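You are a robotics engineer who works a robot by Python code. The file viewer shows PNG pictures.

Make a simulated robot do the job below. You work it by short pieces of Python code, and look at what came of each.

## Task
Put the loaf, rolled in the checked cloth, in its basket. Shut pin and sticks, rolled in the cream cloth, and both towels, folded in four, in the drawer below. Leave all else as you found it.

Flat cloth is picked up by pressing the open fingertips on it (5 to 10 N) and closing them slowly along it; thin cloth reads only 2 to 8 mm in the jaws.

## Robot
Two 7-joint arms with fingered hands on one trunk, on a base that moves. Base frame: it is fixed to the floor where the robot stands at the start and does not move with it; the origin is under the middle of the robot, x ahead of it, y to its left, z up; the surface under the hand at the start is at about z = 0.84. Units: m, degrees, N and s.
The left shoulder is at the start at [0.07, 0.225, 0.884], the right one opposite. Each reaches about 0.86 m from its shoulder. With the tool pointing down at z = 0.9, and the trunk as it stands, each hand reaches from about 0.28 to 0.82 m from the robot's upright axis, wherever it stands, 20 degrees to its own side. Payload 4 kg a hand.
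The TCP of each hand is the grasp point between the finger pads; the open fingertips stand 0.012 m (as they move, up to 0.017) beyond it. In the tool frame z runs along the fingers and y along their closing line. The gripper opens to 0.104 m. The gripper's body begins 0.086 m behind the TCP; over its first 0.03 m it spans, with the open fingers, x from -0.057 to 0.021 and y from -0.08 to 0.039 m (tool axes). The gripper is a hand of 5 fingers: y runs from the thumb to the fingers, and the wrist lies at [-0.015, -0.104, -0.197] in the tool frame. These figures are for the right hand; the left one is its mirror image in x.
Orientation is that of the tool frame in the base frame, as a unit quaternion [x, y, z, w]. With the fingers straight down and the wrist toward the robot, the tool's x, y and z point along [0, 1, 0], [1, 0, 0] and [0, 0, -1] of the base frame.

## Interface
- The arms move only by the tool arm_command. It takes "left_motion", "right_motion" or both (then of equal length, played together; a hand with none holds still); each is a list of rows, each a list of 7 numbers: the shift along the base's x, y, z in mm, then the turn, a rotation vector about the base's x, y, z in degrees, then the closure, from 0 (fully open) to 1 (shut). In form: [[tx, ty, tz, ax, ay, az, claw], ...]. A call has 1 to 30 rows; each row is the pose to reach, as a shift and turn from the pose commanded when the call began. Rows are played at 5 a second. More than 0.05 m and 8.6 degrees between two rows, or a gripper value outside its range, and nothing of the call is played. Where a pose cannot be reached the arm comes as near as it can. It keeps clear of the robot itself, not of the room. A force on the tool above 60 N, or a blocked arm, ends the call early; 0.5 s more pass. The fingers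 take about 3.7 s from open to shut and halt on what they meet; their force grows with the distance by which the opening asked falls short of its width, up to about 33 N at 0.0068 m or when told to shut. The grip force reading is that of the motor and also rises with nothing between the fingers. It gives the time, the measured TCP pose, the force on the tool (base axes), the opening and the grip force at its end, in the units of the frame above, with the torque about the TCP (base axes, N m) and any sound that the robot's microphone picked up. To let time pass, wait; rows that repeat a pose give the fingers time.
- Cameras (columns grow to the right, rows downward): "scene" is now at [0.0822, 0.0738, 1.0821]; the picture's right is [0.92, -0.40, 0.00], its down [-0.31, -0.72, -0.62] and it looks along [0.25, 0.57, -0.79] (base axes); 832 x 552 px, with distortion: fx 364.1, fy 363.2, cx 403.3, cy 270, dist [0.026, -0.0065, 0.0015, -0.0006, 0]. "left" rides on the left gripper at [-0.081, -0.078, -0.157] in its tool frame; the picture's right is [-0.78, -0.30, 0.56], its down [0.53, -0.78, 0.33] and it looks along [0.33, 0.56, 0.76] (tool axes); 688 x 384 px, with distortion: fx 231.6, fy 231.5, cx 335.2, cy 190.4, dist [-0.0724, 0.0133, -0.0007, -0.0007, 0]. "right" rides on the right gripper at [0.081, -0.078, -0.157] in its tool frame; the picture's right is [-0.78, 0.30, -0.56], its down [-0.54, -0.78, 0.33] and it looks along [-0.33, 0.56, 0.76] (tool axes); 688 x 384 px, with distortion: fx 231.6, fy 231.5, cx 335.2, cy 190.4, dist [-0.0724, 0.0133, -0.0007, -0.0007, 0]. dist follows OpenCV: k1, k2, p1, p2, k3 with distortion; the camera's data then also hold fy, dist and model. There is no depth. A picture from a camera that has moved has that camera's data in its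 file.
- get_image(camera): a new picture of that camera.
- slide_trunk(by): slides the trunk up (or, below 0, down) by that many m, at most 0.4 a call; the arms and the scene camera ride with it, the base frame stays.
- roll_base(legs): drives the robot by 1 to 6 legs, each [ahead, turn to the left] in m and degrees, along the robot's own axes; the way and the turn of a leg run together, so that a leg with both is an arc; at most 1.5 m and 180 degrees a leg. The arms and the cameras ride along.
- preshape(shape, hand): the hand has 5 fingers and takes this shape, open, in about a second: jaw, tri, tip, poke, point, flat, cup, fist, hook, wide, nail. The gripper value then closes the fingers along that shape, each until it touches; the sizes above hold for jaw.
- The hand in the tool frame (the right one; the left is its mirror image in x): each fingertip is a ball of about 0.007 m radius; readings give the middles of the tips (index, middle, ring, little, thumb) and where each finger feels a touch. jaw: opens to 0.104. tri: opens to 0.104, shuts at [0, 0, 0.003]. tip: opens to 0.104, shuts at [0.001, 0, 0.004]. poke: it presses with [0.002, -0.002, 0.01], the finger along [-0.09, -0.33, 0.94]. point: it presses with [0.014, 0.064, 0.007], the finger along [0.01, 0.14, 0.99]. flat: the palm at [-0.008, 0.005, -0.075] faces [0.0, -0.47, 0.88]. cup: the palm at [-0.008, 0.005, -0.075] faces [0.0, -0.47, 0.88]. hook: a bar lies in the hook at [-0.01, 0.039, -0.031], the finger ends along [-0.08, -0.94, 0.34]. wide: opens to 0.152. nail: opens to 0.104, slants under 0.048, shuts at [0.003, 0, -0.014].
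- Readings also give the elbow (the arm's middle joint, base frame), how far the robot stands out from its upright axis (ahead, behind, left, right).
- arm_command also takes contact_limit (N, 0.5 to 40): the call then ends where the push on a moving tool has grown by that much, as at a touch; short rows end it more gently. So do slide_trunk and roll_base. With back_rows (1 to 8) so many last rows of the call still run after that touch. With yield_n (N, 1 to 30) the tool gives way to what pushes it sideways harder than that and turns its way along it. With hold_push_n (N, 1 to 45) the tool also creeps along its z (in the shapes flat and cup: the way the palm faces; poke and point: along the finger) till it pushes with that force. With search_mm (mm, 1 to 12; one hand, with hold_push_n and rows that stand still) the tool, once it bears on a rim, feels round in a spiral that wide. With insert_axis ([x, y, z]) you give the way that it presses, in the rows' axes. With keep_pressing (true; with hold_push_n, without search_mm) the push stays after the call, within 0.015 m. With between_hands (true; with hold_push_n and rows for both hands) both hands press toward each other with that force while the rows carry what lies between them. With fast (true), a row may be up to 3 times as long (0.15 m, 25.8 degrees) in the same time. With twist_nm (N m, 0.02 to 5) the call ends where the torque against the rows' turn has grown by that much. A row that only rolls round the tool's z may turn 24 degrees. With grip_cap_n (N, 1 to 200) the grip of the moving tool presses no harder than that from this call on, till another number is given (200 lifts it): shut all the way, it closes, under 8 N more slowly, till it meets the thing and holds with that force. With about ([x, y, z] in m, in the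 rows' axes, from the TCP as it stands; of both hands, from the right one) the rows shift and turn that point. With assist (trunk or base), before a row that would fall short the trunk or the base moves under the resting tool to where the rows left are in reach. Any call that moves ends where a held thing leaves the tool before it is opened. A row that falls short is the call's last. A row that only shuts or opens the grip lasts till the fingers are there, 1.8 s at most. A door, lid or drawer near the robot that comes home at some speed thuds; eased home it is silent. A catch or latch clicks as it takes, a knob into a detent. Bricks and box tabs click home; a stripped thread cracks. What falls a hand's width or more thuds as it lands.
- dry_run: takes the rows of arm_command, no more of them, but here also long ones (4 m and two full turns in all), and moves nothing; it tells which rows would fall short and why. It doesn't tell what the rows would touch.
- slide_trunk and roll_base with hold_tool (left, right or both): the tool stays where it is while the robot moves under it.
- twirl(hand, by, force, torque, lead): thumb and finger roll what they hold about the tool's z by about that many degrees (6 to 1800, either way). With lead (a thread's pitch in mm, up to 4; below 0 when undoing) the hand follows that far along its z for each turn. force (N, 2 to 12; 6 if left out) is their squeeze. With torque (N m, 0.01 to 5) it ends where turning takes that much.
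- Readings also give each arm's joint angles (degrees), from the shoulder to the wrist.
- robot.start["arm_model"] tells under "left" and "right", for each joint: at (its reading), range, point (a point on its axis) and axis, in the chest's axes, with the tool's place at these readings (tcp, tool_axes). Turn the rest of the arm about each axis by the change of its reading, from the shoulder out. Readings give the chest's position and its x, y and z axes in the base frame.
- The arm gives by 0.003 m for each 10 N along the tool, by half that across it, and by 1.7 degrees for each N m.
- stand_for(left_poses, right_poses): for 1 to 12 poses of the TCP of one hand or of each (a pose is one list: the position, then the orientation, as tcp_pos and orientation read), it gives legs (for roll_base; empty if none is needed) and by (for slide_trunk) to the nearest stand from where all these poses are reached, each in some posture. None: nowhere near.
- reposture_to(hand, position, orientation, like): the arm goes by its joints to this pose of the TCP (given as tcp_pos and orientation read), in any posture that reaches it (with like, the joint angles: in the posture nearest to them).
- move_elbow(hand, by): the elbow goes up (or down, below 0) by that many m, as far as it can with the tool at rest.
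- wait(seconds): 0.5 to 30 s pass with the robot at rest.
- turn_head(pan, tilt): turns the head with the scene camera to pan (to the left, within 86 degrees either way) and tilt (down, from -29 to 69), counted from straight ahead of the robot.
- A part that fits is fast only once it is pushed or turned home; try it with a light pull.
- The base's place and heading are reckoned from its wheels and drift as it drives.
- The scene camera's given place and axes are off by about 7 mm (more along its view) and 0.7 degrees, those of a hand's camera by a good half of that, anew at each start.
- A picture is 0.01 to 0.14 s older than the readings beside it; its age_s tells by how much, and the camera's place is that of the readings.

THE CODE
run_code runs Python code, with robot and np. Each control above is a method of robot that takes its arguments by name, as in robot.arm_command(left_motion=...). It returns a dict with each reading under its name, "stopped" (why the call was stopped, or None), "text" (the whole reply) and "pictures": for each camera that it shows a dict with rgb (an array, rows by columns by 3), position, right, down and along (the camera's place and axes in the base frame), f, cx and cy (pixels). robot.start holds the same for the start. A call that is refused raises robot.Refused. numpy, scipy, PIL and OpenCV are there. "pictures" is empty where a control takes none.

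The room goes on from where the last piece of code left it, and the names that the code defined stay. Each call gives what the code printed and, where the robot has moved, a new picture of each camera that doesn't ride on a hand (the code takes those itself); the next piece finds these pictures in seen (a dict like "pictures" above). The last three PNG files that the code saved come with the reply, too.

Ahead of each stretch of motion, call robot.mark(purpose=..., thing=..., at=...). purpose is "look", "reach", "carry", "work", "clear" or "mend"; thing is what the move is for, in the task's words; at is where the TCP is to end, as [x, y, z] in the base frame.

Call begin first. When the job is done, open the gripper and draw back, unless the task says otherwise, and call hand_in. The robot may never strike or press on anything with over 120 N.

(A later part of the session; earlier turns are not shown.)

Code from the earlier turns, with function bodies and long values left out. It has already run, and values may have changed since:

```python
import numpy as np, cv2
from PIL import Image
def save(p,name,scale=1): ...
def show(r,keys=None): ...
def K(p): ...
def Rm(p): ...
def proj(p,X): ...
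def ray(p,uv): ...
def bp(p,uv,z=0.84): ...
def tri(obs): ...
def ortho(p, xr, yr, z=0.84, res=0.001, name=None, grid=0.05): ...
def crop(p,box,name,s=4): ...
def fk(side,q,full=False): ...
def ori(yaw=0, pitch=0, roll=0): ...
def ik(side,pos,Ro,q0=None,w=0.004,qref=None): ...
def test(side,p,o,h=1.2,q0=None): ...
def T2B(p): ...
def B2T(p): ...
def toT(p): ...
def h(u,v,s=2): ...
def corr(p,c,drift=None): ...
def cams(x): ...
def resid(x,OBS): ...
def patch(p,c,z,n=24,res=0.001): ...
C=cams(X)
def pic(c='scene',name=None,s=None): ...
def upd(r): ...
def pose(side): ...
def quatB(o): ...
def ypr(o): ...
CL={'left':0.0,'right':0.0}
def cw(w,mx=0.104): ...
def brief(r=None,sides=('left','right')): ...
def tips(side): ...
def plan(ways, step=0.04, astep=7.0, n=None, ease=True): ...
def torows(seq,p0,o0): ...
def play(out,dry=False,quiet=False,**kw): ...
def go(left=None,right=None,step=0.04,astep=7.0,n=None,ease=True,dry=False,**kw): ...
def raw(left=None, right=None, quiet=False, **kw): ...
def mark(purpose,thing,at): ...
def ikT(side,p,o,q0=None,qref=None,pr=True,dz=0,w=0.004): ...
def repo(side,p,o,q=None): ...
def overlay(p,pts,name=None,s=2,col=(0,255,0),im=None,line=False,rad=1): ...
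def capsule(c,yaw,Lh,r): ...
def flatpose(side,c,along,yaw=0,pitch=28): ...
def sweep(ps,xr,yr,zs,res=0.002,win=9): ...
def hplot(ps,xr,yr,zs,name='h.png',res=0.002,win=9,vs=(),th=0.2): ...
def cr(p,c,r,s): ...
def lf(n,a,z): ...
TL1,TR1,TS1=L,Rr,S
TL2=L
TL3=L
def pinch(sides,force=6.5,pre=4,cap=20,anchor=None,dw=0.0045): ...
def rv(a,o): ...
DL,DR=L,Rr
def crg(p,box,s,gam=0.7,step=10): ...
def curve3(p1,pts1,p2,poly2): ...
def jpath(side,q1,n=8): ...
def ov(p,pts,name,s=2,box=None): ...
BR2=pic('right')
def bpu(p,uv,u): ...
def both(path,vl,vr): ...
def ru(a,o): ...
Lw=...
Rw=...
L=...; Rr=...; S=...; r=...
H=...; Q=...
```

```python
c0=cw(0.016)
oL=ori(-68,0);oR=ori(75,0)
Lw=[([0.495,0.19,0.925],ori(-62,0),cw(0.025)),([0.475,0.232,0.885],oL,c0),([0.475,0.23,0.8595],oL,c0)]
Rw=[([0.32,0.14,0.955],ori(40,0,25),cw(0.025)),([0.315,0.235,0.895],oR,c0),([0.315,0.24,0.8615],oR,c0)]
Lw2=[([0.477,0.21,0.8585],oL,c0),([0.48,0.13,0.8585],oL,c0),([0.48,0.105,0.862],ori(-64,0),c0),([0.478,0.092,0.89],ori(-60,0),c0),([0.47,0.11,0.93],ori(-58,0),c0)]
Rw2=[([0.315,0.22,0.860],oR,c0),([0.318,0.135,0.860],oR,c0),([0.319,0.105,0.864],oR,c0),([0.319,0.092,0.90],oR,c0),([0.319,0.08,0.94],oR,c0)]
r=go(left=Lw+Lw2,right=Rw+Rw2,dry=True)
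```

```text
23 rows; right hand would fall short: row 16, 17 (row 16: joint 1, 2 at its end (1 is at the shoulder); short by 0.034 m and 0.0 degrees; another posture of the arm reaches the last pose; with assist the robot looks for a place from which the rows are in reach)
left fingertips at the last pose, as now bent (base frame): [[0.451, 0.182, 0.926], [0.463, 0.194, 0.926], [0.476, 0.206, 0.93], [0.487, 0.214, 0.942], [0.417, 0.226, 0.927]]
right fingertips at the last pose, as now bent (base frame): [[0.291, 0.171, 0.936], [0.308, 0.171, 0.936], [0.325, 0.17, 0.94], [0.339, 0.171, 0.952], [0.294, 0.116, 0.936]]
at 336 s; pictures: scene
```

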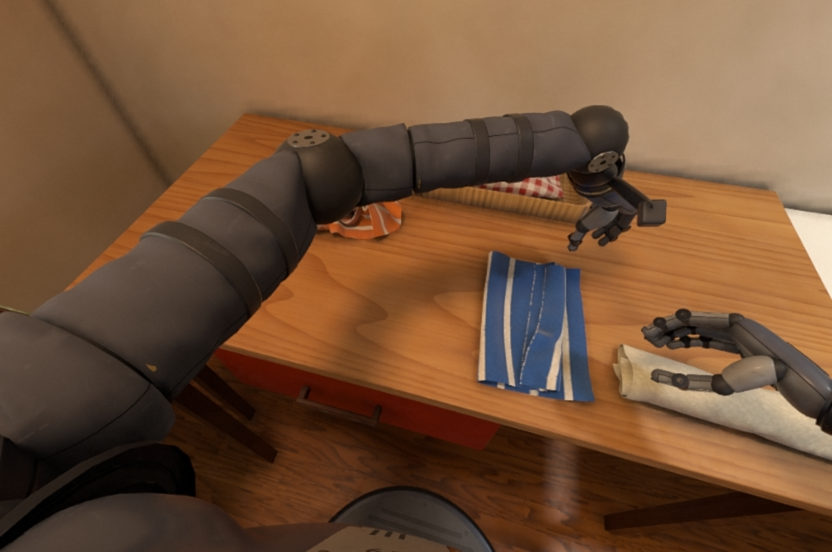

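```python
P1=np.array([0.315,0.238,0.905])
for qr in ([45,45,-50,120,75,-70,0],[30,60,-40,120,70,-55,0]):
    q1=ikT('right',P1,oR,np.array(qr,float),qref=qr);jpath('right',q1)
```

```text
right [0.315 0.238 0.905] [ 43.  43. -57. 126.  66. -70.  -7.] err 0.000 0.0 elbow [ 0.17 -0.14  1.02]
   [0.319 0.071 0.974] [ 8.  6. 52.] el [ 0.02 -0.25  1.27]
   [0.336 0.065 0.952] [10. 11. 45.] el [ 0.01 -0.25  1.23]
   [0.346 0.071 0.931] [12. 12. 38.] el [ 0.01 -0.25  1.18]
   [0.352 0.087 0.912] [16. 12. 32.] el [ 0.02 -0.25  1.14]
   [0.352 0.113 0.898] [23. 11. 25.] el [ 0.04 -0.24  1.1 ]
   [0.348 0.145 0.89 ] [32.  9. 19.] el [ 0.07 -0.22  1.07]
   [0.34  0.179 0.889] [44.  7. 13.] el [ 0.1  -0.2   1.05]
   [0.328 0.211 0.894] [58.  4.  7.] el [ 0.14 -0.17  1.03]
   [0.315 0.238 0.905] [75. -0.  0.] el [ 0.17 -0.14  1.02]
right [0.315 0.238 0.905] [ 41.  42. -54. 126.  65. -71.  -8.] err 0.000 0.0 elbow [ 0.17 -0.14  1.02]
   [0.319 0.071 0.974] [ 8.  6. 52.] el [ 0.02 -0.25  1.27]
   [0.336 0.066 0.952] [10. 11. 45.] el [ 0.01 -0.25  1.23]
   [0.346 0.071 0.93 ] [12. 12. 38.] el [ 0.01 -0.25  1.18]
   [0.352 0.087 0.911] [16. 12. 31.] el [ 0.02 -0.25  1.14]
   [0.352 0.112 0.896] [22. 11. 25.] el [ 0.04 -0.24  1.1 ]
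   [0.348 0.144 0.889] [32.  9. 19.] el [ 0.06 -0.22  1.07]
   [0.34  0.178 0.888] [44.  7. 13.] el [ 0.1  -0.2   1.04]
   [0.328 0.21  0.894] [58.  4.  7.] el [ 0.13 -0.17  1.02]
   [0.315 0.238 0.905] [75.  0.  0.] el [ 0.17 -0.14  1.02]
at 336 s; pictures: none, as the robot has not moved
```

```python
P1=np.array([0.315,0.238,0.92]);qr=[45,45,-50,120,75,-70,0]
q1=ikT('right',P1,oR,np.array(qr,float),qref=qr)
mark('mend','blue towel',P1)
repo('right',P1,oR,q1)
Rw=[([0.315,0.24,0.905],oR,cw(0.025)),([0.315,0.242,0.885],oR,c0),([0.315,0.242,0.8615],oR,c0)]
r=go(left=Lw+Lw2,right=Rw+Rw2,dry=True)
if 'every row' in r['text']:
    mark('mend','blue towel',Rw2[-1][0])
    r=go(left=Lw+Lw2,right=Rw+Rw2,step=0.016)
    S=pic('scene');L=pic('left','L.png');Rr=pic('right','R.png');ortho(S,(0.22,0.62),(0.02,0.55),0.846,0.0005,'o.png');
```

```text
right [0.315 0.238 0.92 ] [ 45.  43. -56. 127.  68. -71.  -6.] err 0.000 0.0 elbow [ 0.18 -0.14  1.03]
t 338.5 stopped: None []
  right [0.3155 0.2385 0.9203] ypr [75.3  0.1 -0.2] F [ 0.2  0.2 -0.5] w 0.0396 g 0.0 q [ 45.  43. -56. 127.  67. -71.  -6.] el [ 0.18 -0.14  1.03]
12 rows; every row is in reach
left fingertips at the last pose, as now bent (base frame): [[0.451, 0.182, 0.926], [0.463, 0.194, 0.926], [0.476, 0.206, 0.93], [0.487, 0.214, 0.942], [0.417, 0.226, 0.927]]
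right fingertips at the last pose, as now bent (base frame): [[0.291, 0.171, 0.936], [0.308, 0.17, 0.936], [0.325, 0.169, 0.94], [0.339, 0.171, 0.951], [0.293, 0.116, 0.937]]
t 344.5 stopped: None ["left joints allow a turn about the tool's z of: [60.0, -70.0]", "right joints allow a turn about the tool's z of: [60.0, -120.0]"]
  left [0.4702 0.1102 0.93  ] ypr [-58.2   0.3   0. ] F [-0.4  1.  -0.7] w 0.0151 g 0.0 q [ 77.  -0. -86.  73.  64. -55.  19.] el [0.32 0.5  1.13]
  right [0.3186 0.0799 0.9396] ypr [75.  -0.   0.3] F [ 0.   0.7 -0.6] w 0.0154 g 0.1 q [ 39.  72. -45. 125.  95. -62. -33.] el [ 0.08 -0.23  1.12]
at 344 s; pictures: scene, L.png, R.png, o.png
```

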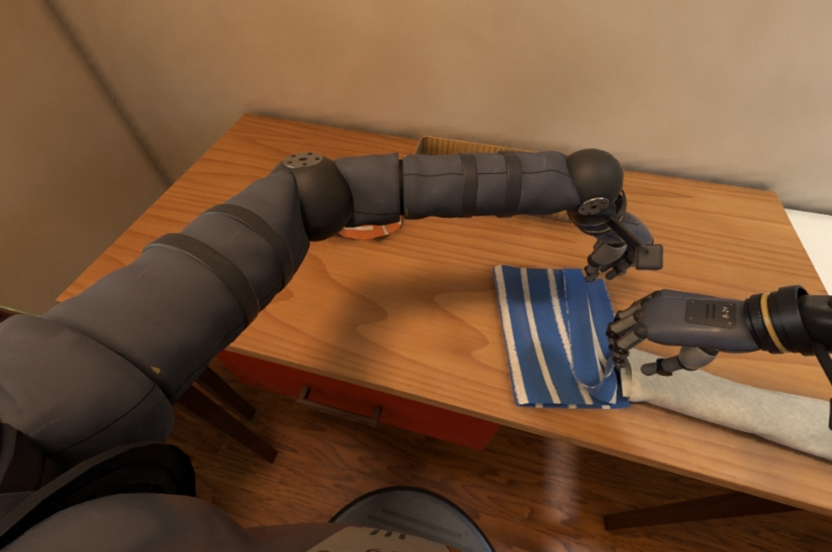

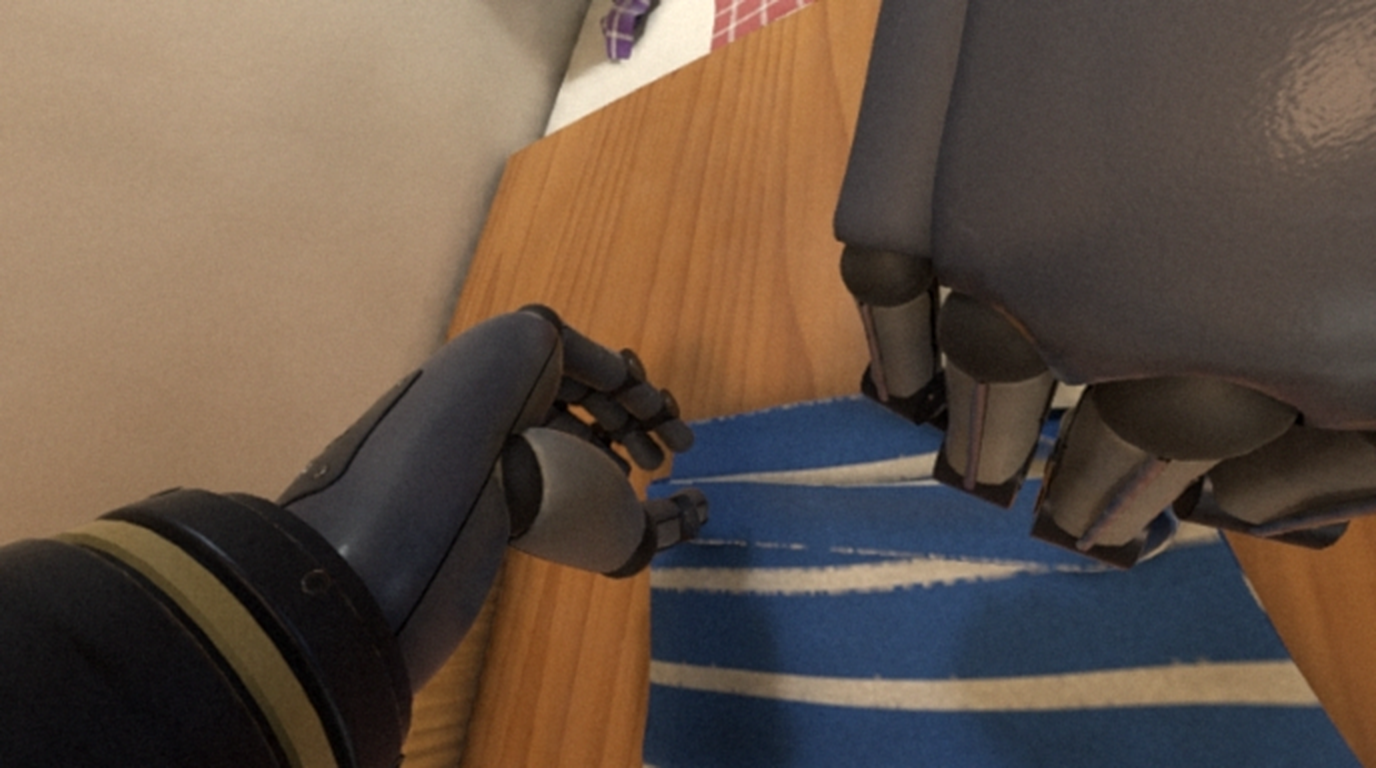

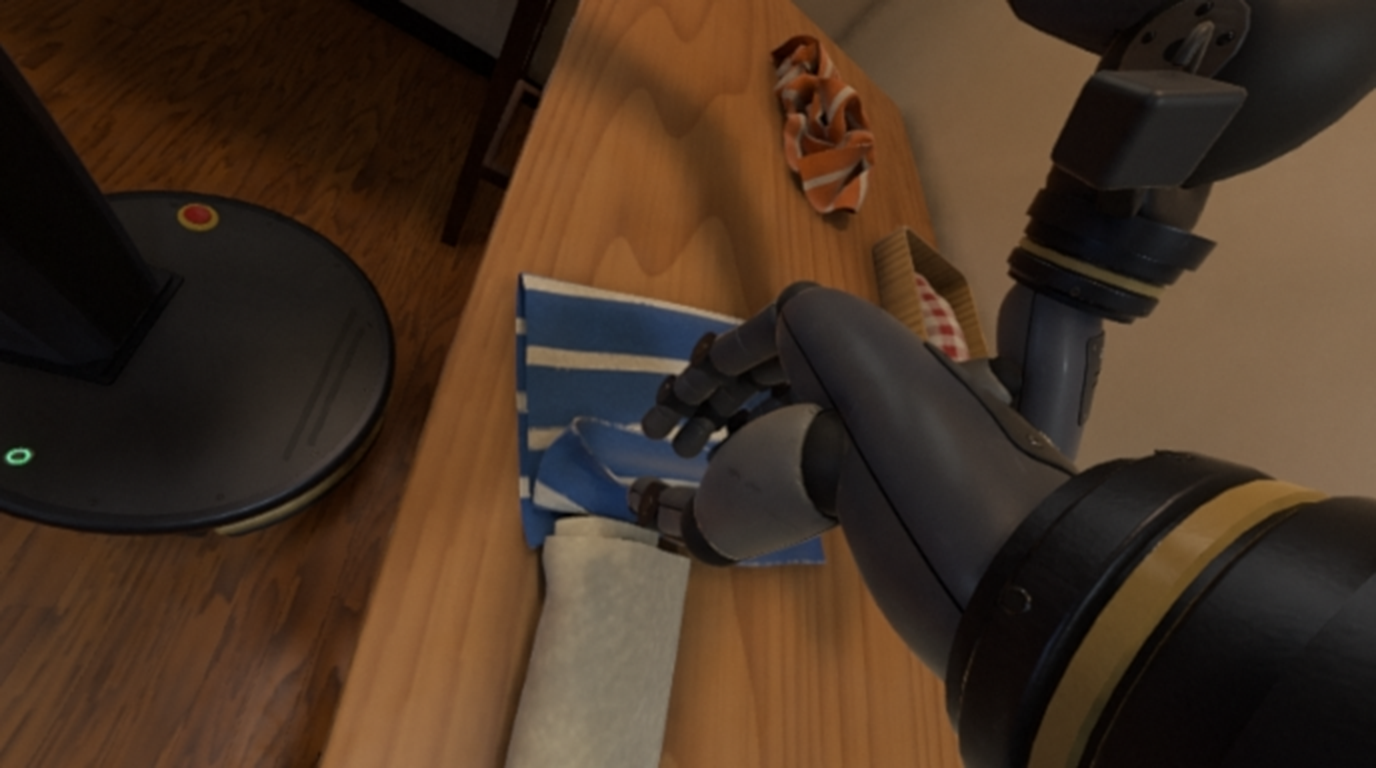

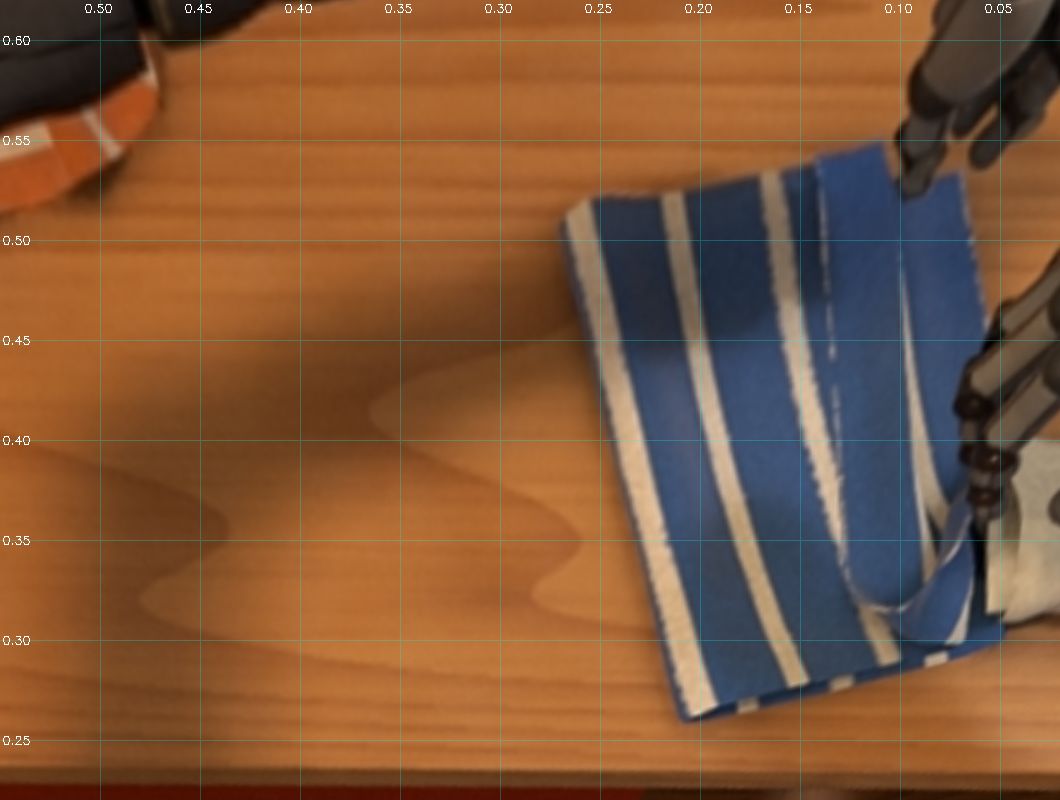

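```python
oD=ori(-77,0.7);cD=cw(0.06)
Lw=[([0.43,0.155,0.915],ori(-70,0),cw(0.045)),([0.398,0.176,0.885],oD,cD),([0.398,0.176,0.860],oD,cD)]
Rw=[([0.32,0.04,0.965],ori(70,0),cw(0.025)),([0.325,0.01,0.975],ori(65,0),cw(0.035)),([0.33,0.0,0.98],ori(62,0),cw(0.04))]
r=go(left=Lw,right=Rw,dry=True)
Dw=[([0.398,0.215,0.858],ori(-72,0.7),cD),([0.385,0.29,0.858],ori(-42,0.7),cD),([0.352,0.37,0.858],ori(-10,0.7),cD),([0.343,0.45,0.858],ori(0,0.7),cD),([0.343,0.66,0.858],ori(0,0.7),cD)]
r2=go(left=Lw+Dw,right=Rw+[Rw[-1]]*5,dry=True)
```

```text
7 rows; every row is in reach
left fingertips at the last pose, as now bent (base frame): [[0.353, 0.239, 0.856], [0.369, 0.246, 0.856], [0.384, 0.252, 0.86], [0.399, 0.257, 0.872], [0.346, 0.269, 0.857]]
right fingertips at the last pose, as now bent (base frame): [[0.321, 0.084, 0.976], [0.338, 0.079, 0.976], [0.354, 0.075, 0.98], [0.368, 0.073, 0.992], [0.318, 0.053, 0.977]]
27 rows; every row is in reach
left fingertips at the last pose, as now bent (base frame): [[0.214, 0.714, 0.854], [0.21, 0.731, 0.854], [0.208, 0.747, 0.858], [0.206, 0.763, 0.87], [0.182, 0.713, 0.855]]
right fingertips at the last pose, as now bent (base frame): [[0.321, 0.084, 0.976], [0.338, 0.079, 0.976], [0.354, 0.075, 0.98], [0.368, 0.073, 0.992], [0.318, 0.053, 0.977]]
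at 344 s; pictures: scene
```

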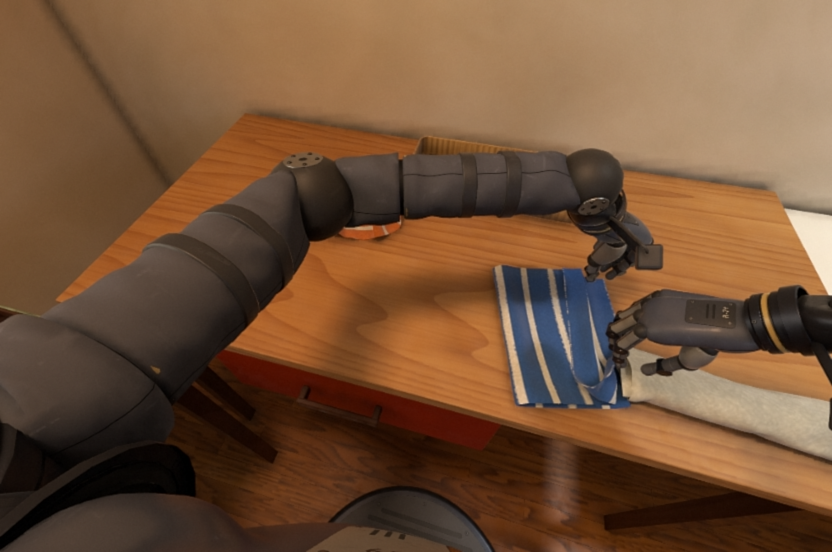

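```python
mark('reach','blue towel',Lw[-1][0])
r=go(left=Lw,right=Rw,step=0.025)
mark('carry','blue towel',Dw[-1][0])
z=pose('left')[0][2]
D1=[(pose('left')[0],oD,cD)]*2+[(np.r_[a[0][:2],z],a[1],a[2]) for a in Dw[:3]]
out=plan({'left':D1[2:]},step=0.025,astep=6)
out['left']=[(pose('left')[0],pose('left')[1],cD)]*3+out['left']
r=play(out,hold_push_n=5)
S=pic('scene');L=pic('left','L.png');Rr=pic('right','R.png');ortho(S,(0.20,0.62),(0.15,0.65),0.846,0.0005,'o.png');
```

```text
t 346.4 stopped: None ["left joints allow a turn about the tool's z of: [90.0, -140.0]", "right joints allow a turn about the tool's z of: [110.0, -170.0]"]
  left [0.3982 0.1764 0.8599] ypr [-76.8   0.4  -0.1] F [-0.6  0.9  1.5] w 0.06 g 0.0 q [ 69.  14. -89.  90.  69. -48.   1.] el [0.31 0.58 1.09]
  right [0.3298 0.0001 0.9805] ypr [61.8 -0.2  0.1] F [-1.2  0.2 -0.3] w 0.0384 g 0.0 q [ 37.  87. -40. 122. 106. -57. -35.] el [ 0.02 -0.25  1.19]
t 350.5 stopped: None ["left joints allow a turn about the tool's z of: [250.0, -80.0]"]
  left [0.3519 0.3692 0.855 ] ypr [-9.7  0.6 -0. ] F [ 0.8 -0.7  2.7] w 0.0598 g 0.1 q [ 49.  38. -80. 128.  18. -87.  75.] el [0.21 0.71 1.03]
at 351 s; pictures: scene, L.png, R.png, o.png
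```

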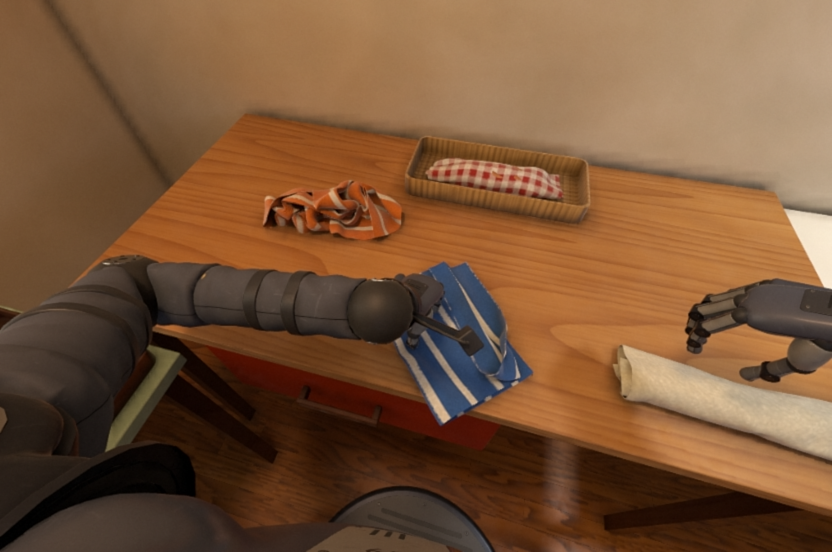

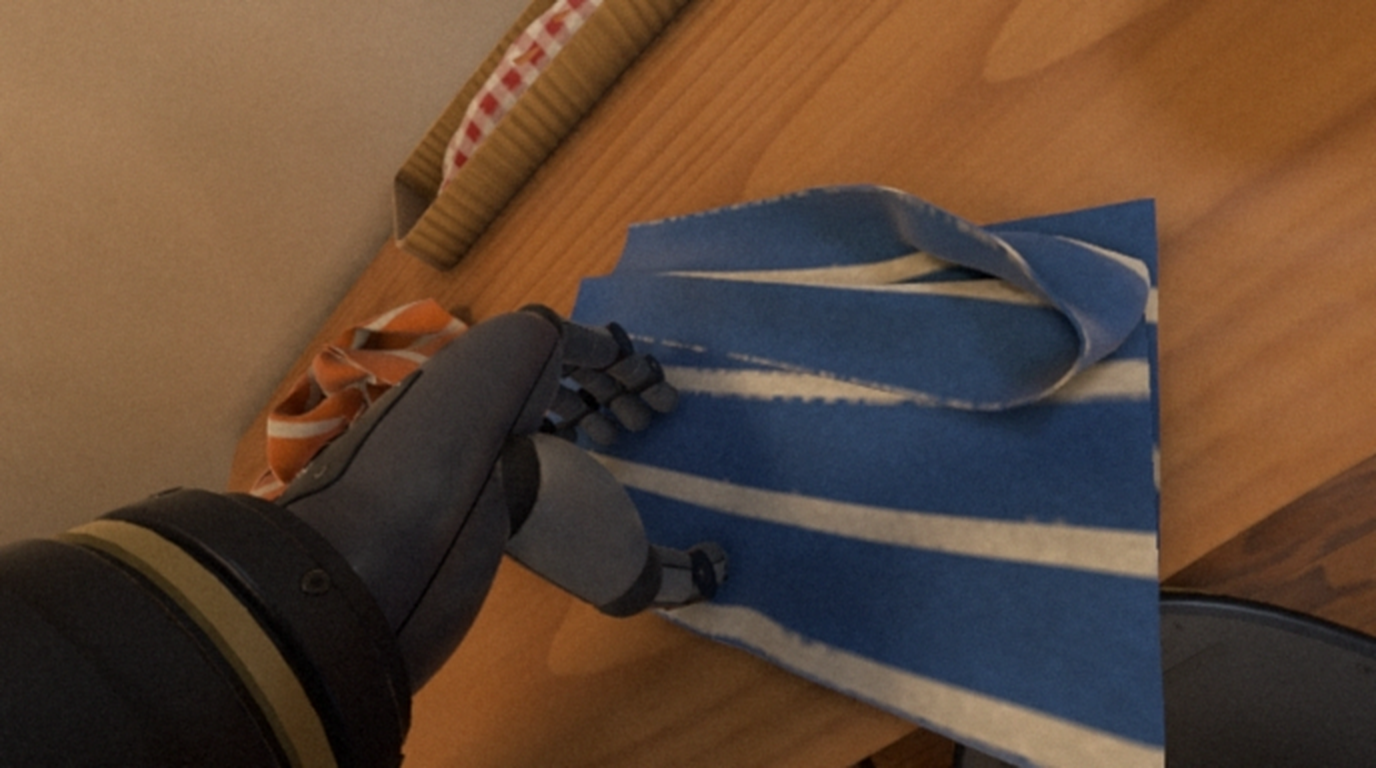

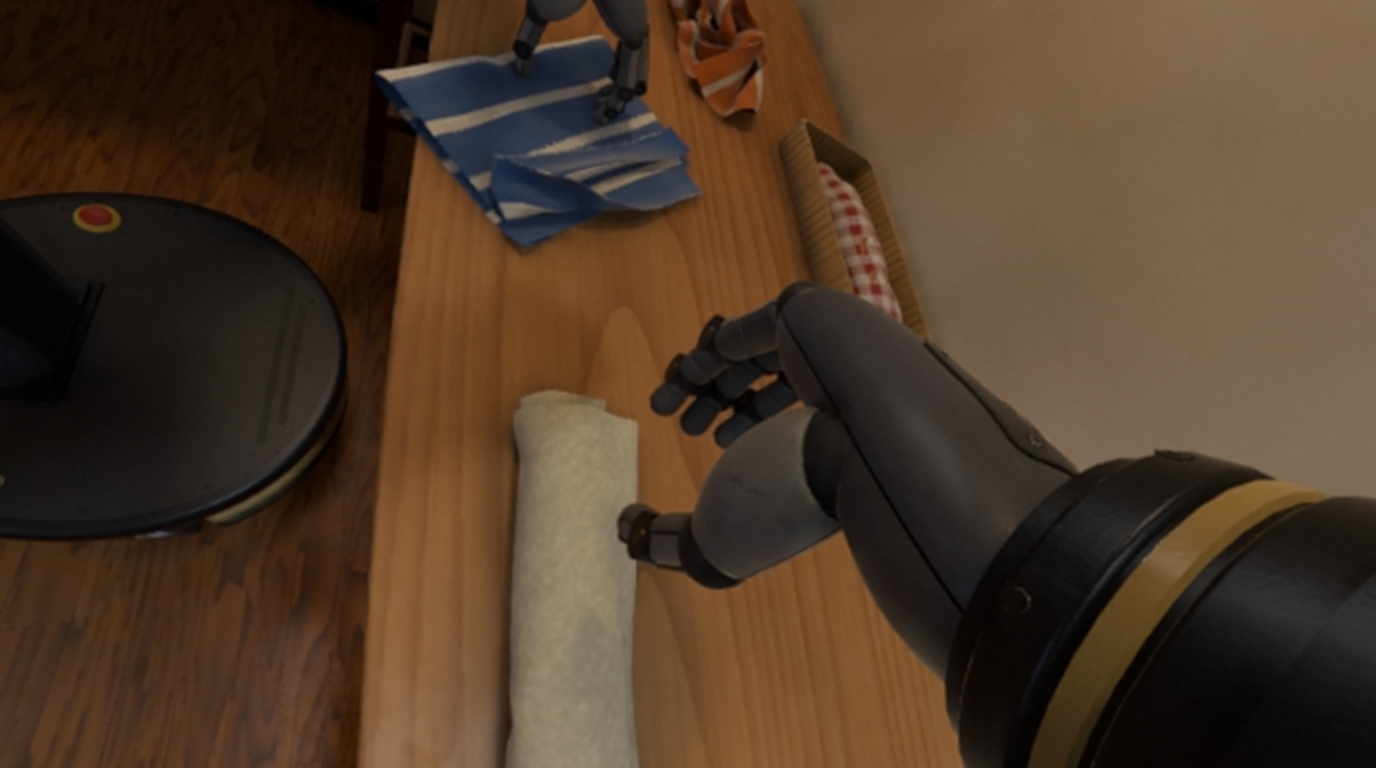

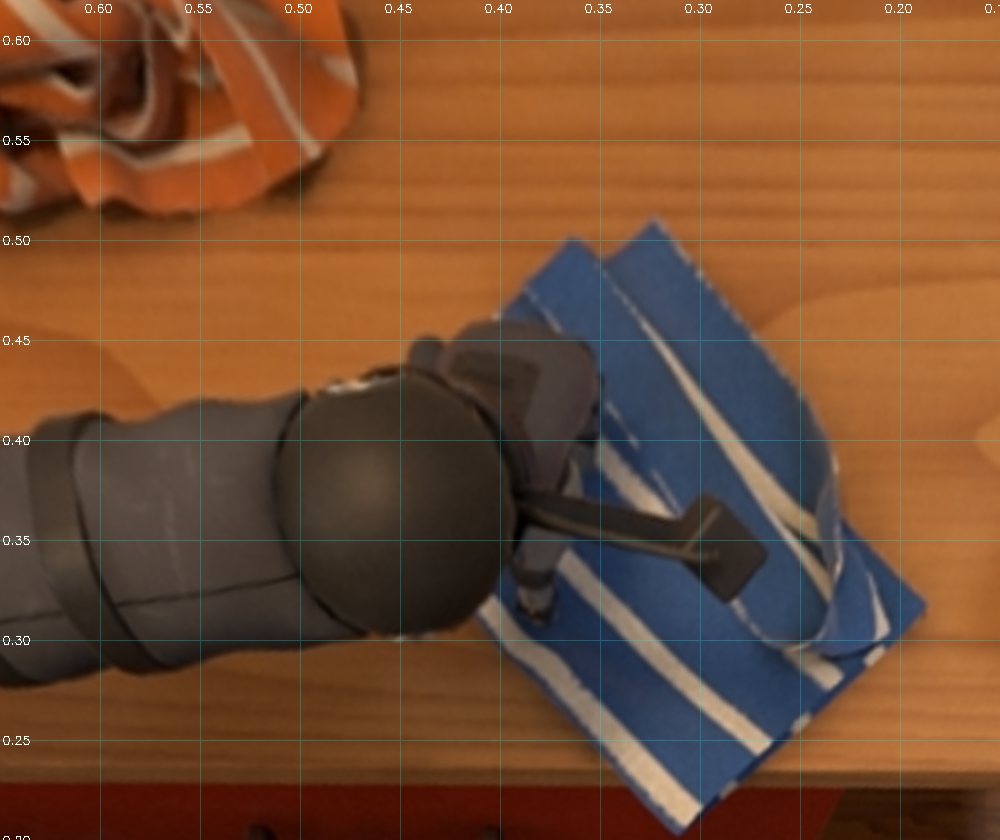

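```python
z=pose('left')[0][2]
def bythumb(u,v,yaw,pitch=-1.0):
    o=ori(yaw,pitch);y=o[:,1];return (np.array([u+0.037*y[0],v+0.037*y[1],z]),o,cD)
print(tips('left'))
W=[bythumb(0.3155,0.376,-9),bythumb(0.313,0.385,15),bythumb(0.308,0.42,42),bythumb(0.304,0.50,42)]
r=go(left=W+[bythumb(0.30,0.66,42)],dry=True)
if 'every row' in r['text']:
    out=plan({'left':W[1:]},step=0.025,astep=5)
    out['left']=[W[0]]*3+out['left']
    r=play(out,hold_push_n=8)
    S=pic('scene');L=pic('left','L.png');Rr=pic('right','R.png');ortho(S,(0.20,0.62),(0.25,0.75),0.846,0.0005,'o.png');
```

```text
[[0.3878 0.3577 0.8521]
 [0.3903 0.3744 0.8512]
 [0.3922 0.3909 0.8559]
 [0.3987 0.4047 0.8668]
 [0.313  0.3766 0.8515]]
17 rows; every row is in reach
left fingertips at the last pose, as now bent (base frame): [[0.204, 0.764, 0.848], [0.19, 0.775, 0.848], [0.177, 0.785, 0.852], [0.167, 0.796, 0.864], [0.154, 0.707, 0.851]]
t 355.2 stopped: None ["left joints allow a turn about the tool's z of: [290.0, -50.0]"]
  left [0.3314 0.5237 0.8543] ypr [41.6 -0.7 -0.4] F [ 1.9 -2.   8.2] w 0.0343 g 0.5 q [  50.   52.  -81.  133.   25. -108.  117.] el [0.18 0.77 1.06]
at 355 s; pictures: scene, L.png, R.png, o.png
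```

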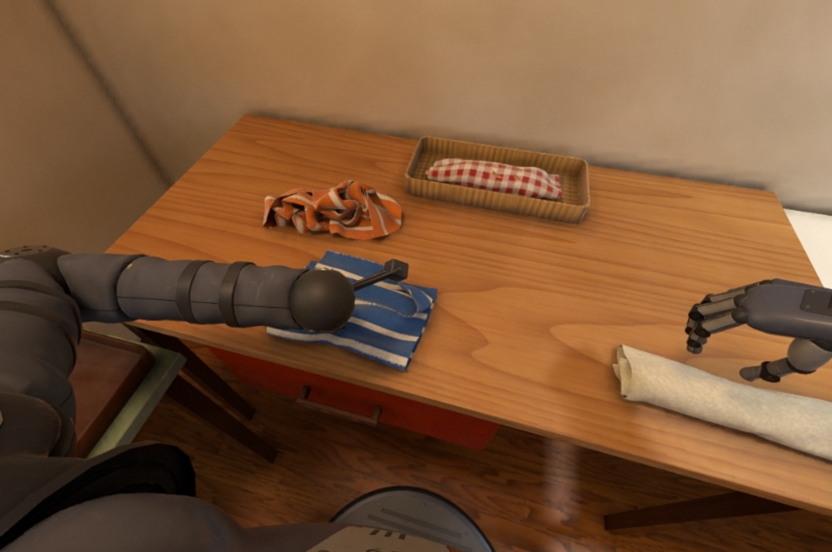

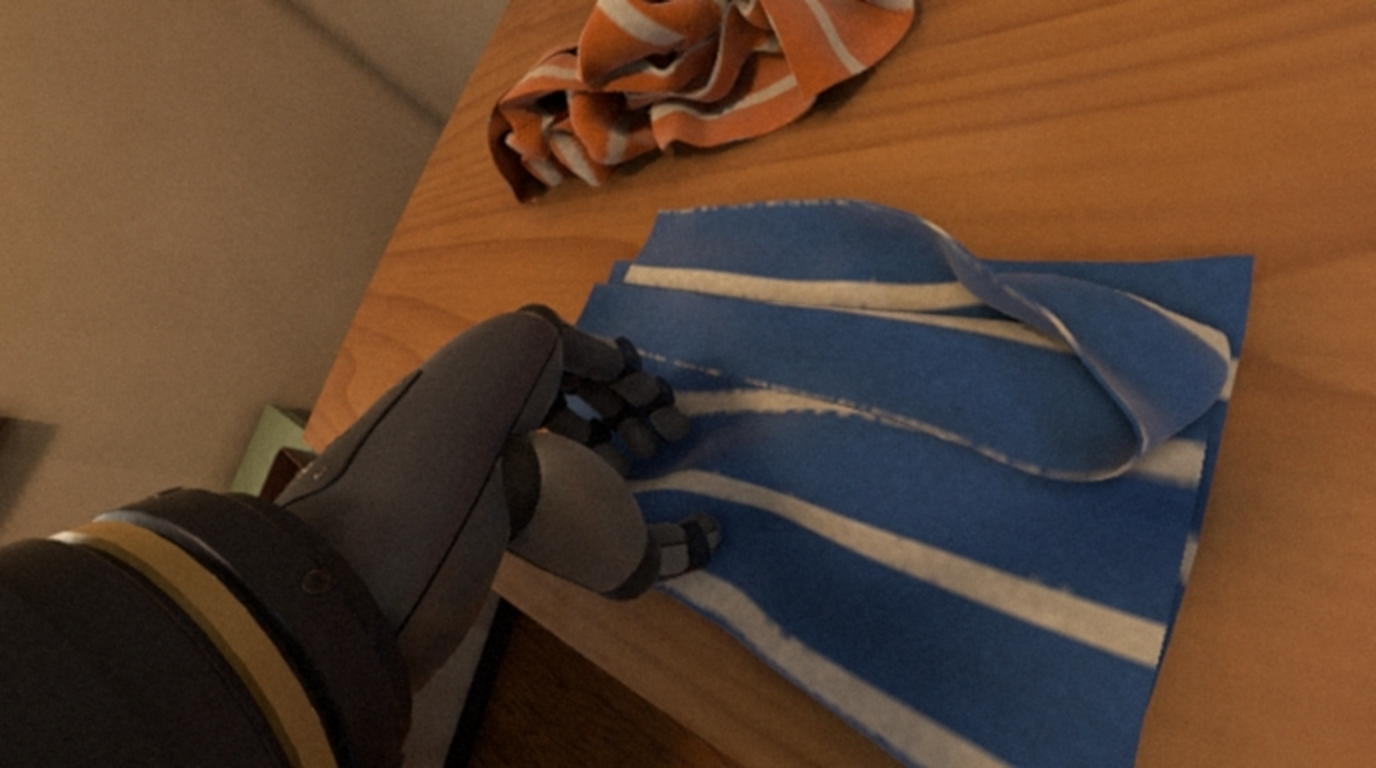

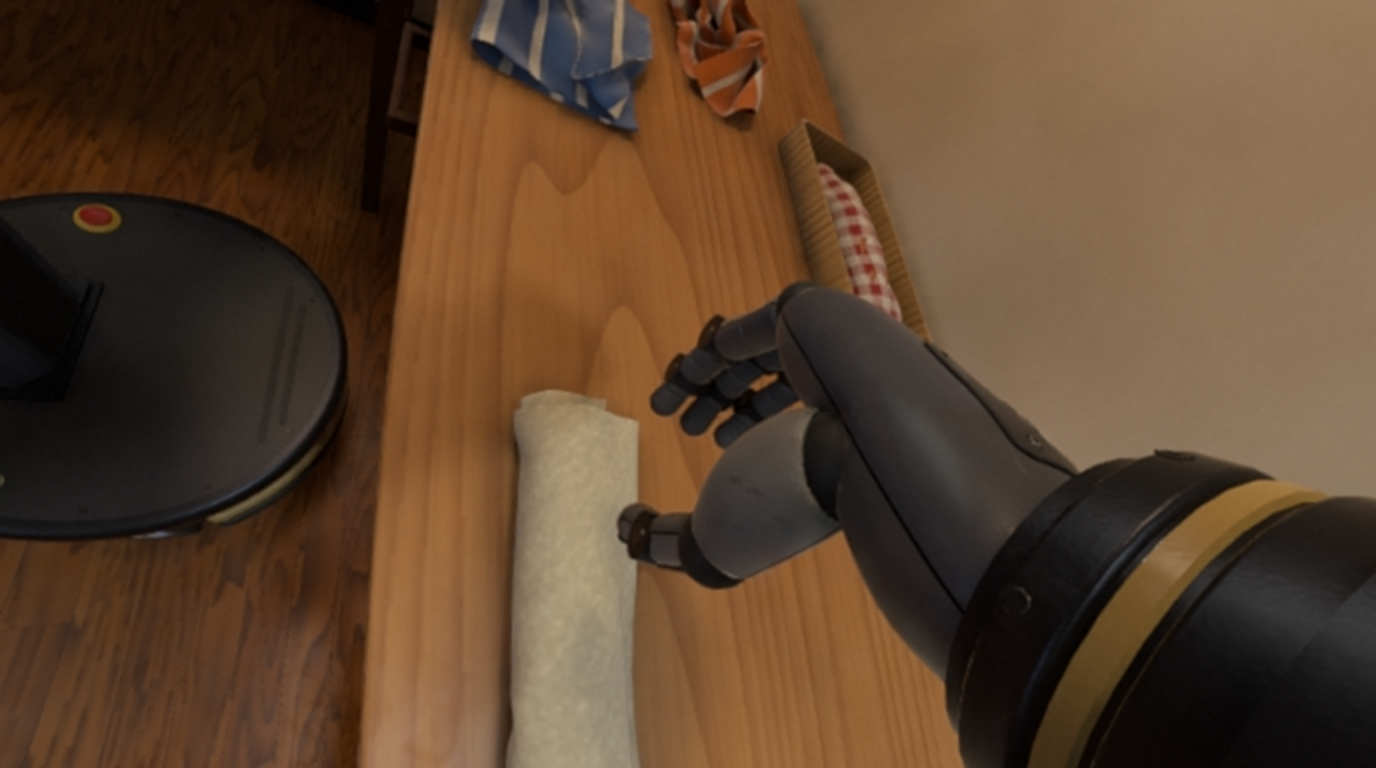

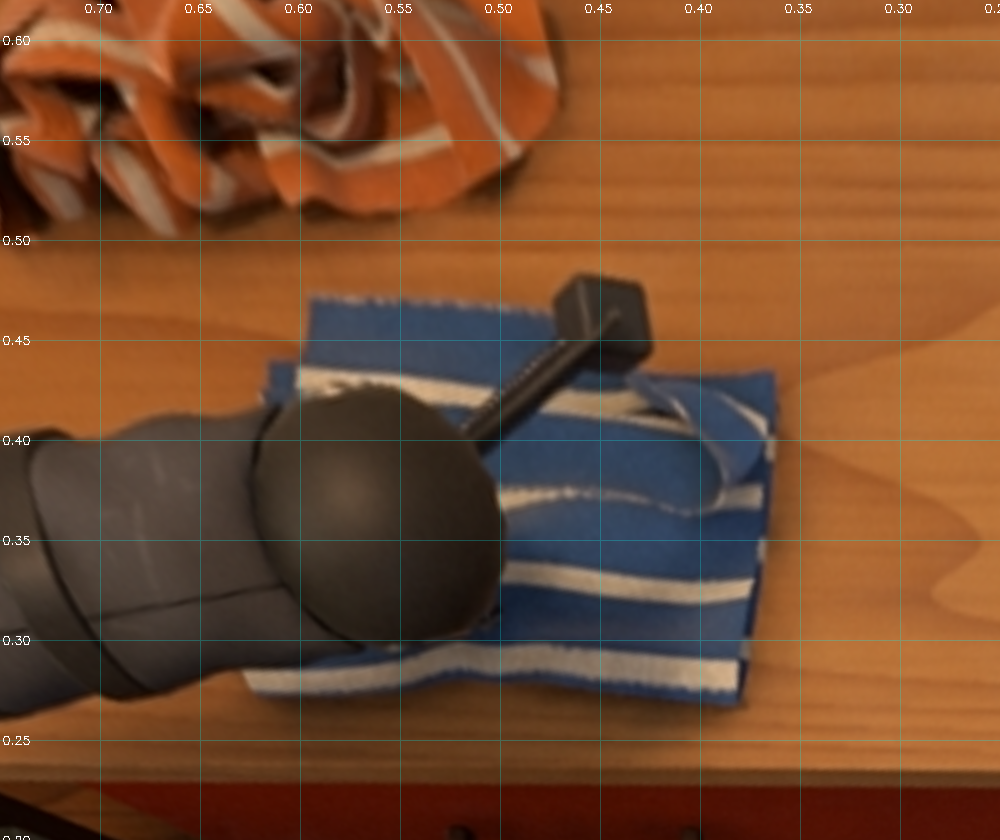

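```python
r=upd(robot.get_image(camera='scene'));brief(None,('left',))
p0,o0=pose('left');CL['left']=cw(0.036)
W=[(p0+[0,0.01,-0.0012],o0,cw(0.05)),(p0+[0.002,0.06,-0.0012],ori(40,-0.7),cw(0.058)),(p0+[0.004,0.165,-0.0012],ori(40,-0.7),cw(0.058))]
mark('carry','blue towel',W[-1][0])
r=go(left=W,step=0.025)
S=pic('scene');L=pic('left','L.png');ortho(S,(0.20,0.70),(0.40,0.90),0.846,0.0005,'o.png');
```

```text
left [0.3314 0.5237 0.8543] ypr [41.6 -0.7 -0.4] F [ 1.9 -2.   8.2] w 0.0343 g 0.5 q [  50.   52.  -81.  133.   25. -108.  117.] el [0.18 0.77 1.06]
t 357.7 stopped: None ["left joints allow a turn about the tool's z of: [50.0, -80.0]"]
  left [0.336  0.6892 0.8538] ypr [40.  -0.5  0.1] F [ 1.  -2.5  7.2] w 0.0336 g 1.2 q [ 46.  82. -77. 130.  27. -75. 103.] el [0.05 0.85 1.16]
at 358 s; pictures: scene, L.png, o.png
```

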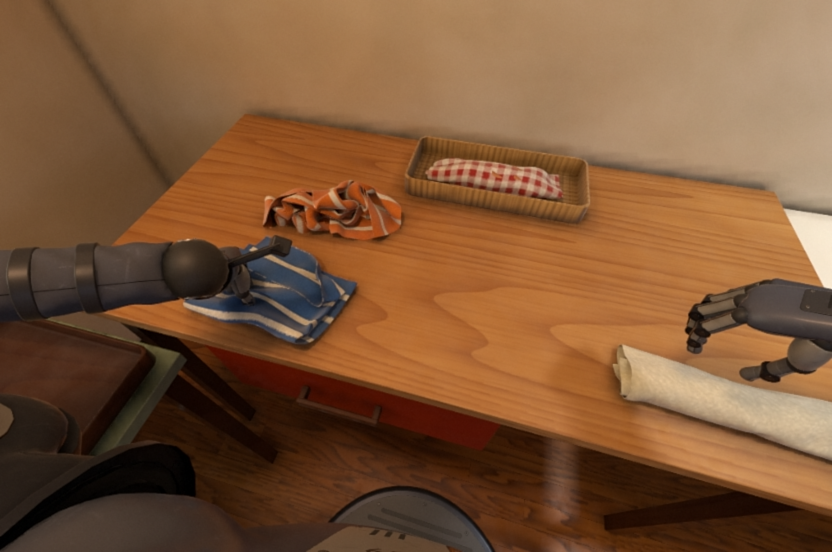

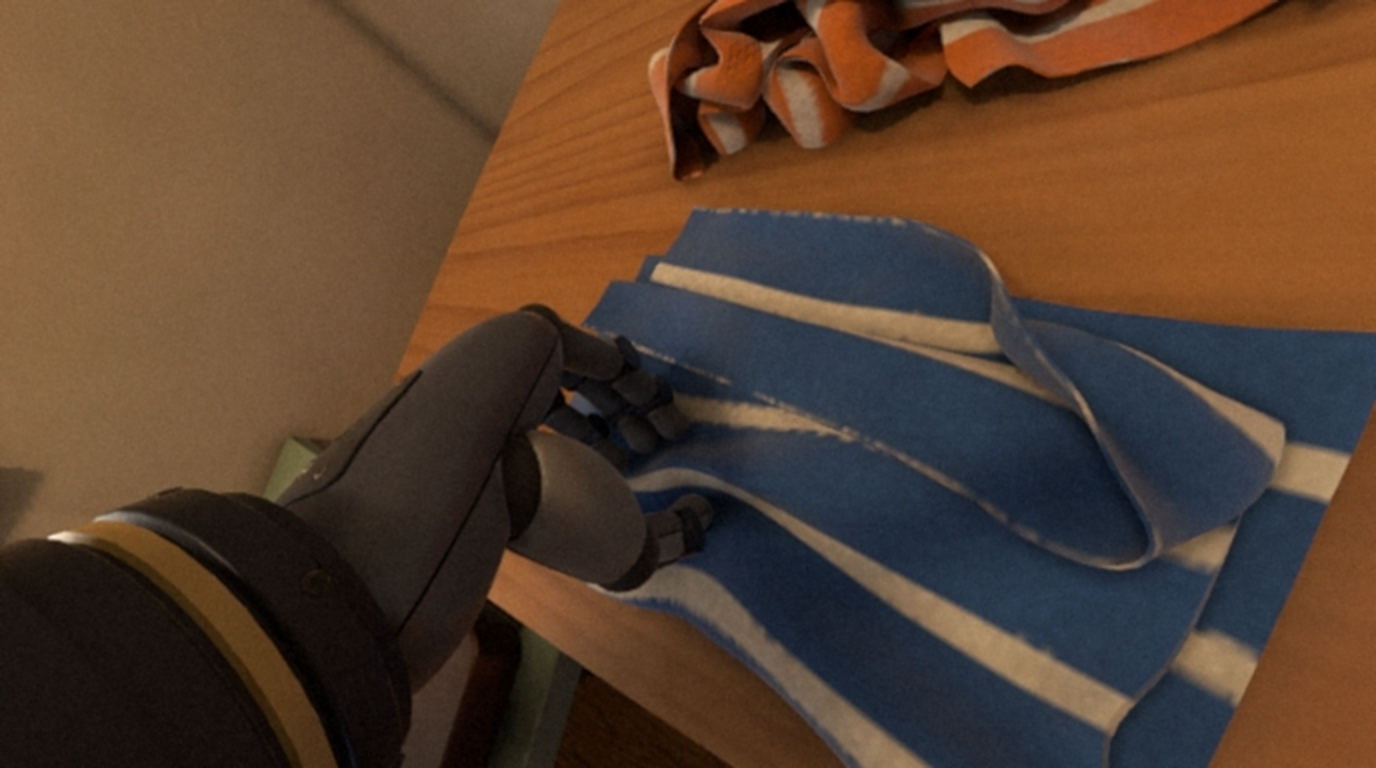

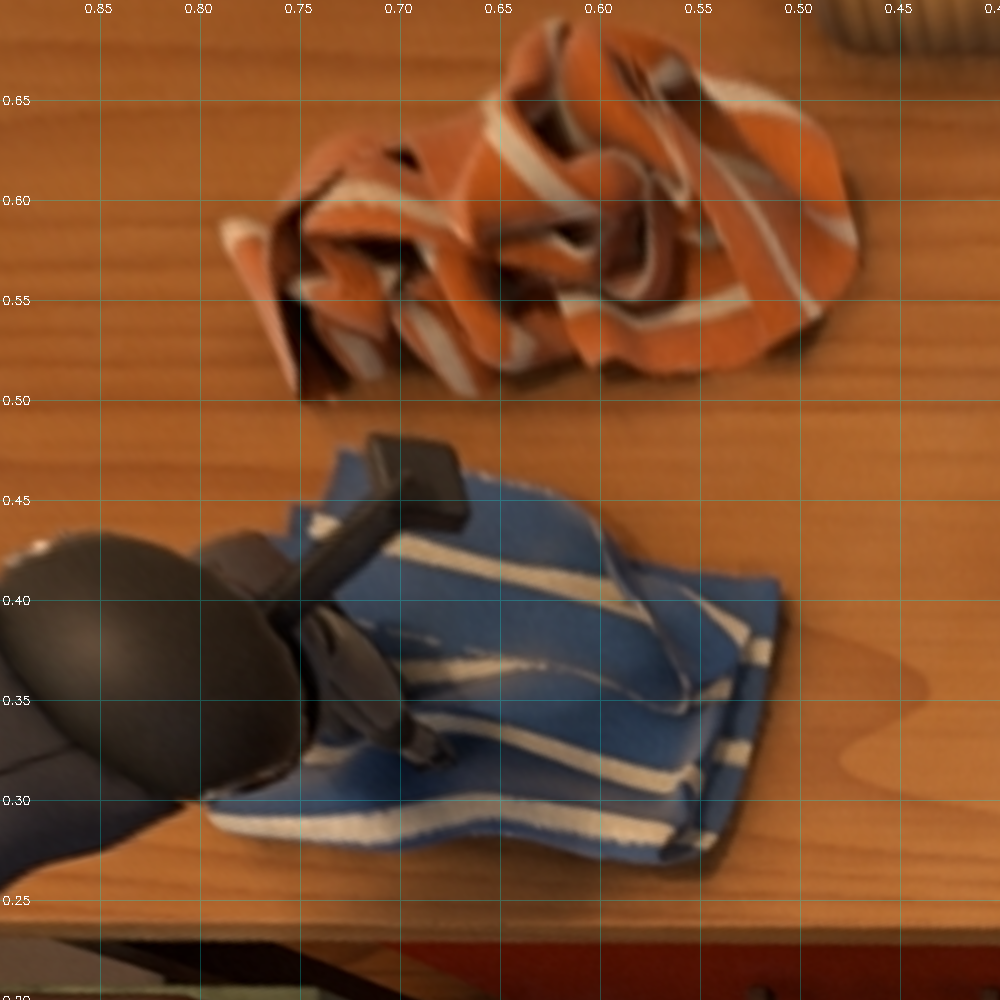

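```python
OL1=L;OS1=S
Image.fromarray(crg(TL1,(320,5,570,240),6,0.7)).save('a.png')
Image.fromarray(crg(OS1,(255,165,415,250),10,0.7)).save('b.png')
def boxof(p,m=8):
    c=proj(p,np.array([[u,v,z] for u in (0.49,0.67) for v in (0.46,0.80) for z in (0.84,0.89)]));a=np.clip(c.min(0)-m,0,p['rgb'].shape[1::-1]);b=np.clip(c.max(0)+m,0,p['rgb'].shape[1::-1]);return tuple(int(x) for x in np.r_[a,b])
for n,p in dict(TR1=TR1,R4=C['R4'],L4=C['L4'],TL2=TL2,TL3=TL3,BR2=BR2,L1=C['L1'],R1=C['R1'],L0=C['L0'],R0=C['R0'],S0=C['S0'],S1=C['S1'],S2=C['S2'],S3=C['S3'],DL=DL,DR=DR).items(): print(n,np.round(p['position'],2),boxof(p))
Image.fromarray(crg(C['L4'],boxof(C['L4']),6,0.7)).save('c.png')
```

```text
TR1 [0.36 0.47 1.01] (0, 0, 379, 161)
R4 [0.35 0.46 1.37] (0, 43, 264, 228)
L4 [0.23 0.6  1.37] (316, 82, 481, 230)
TL2 [0.38 0.65 1.03] (0, 0, 688, 246)
TL3 [0.22 0.65 1.06] (240, 0, 498, 166)
BR2 [0.3  0.38 1.05] (370, 138, 516, 384)
L1 [0.33 0.23 1.37] (232, 221, 366, 370)
R1 [0.42 0.06 1.37] (0, 0, 0, 86)
L0 [0.33 0.23 1.05] (89, 181, 255, 384)
R0 [0.42 0.06 1.05] (0, 0, 0, 0)
S0 [0.07 0.05 1.08] (341, 0, 571, 68)
S1 [0.09 0.04 1.41] (252, 156, 420, 273)
S2 [0.05 0.07 1.42] (474, 235, 648, 370)
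S3 [ 0.09 -0.02  1.38] (0, 107, 126, 247)
DL [0.16 0.44 0.98] (0, 0, 305, 384)
DR [0.16 0.05 0.98] (364, 0, 426, 151)
at 358 s; pictures: a.png, b.png, c.png
```

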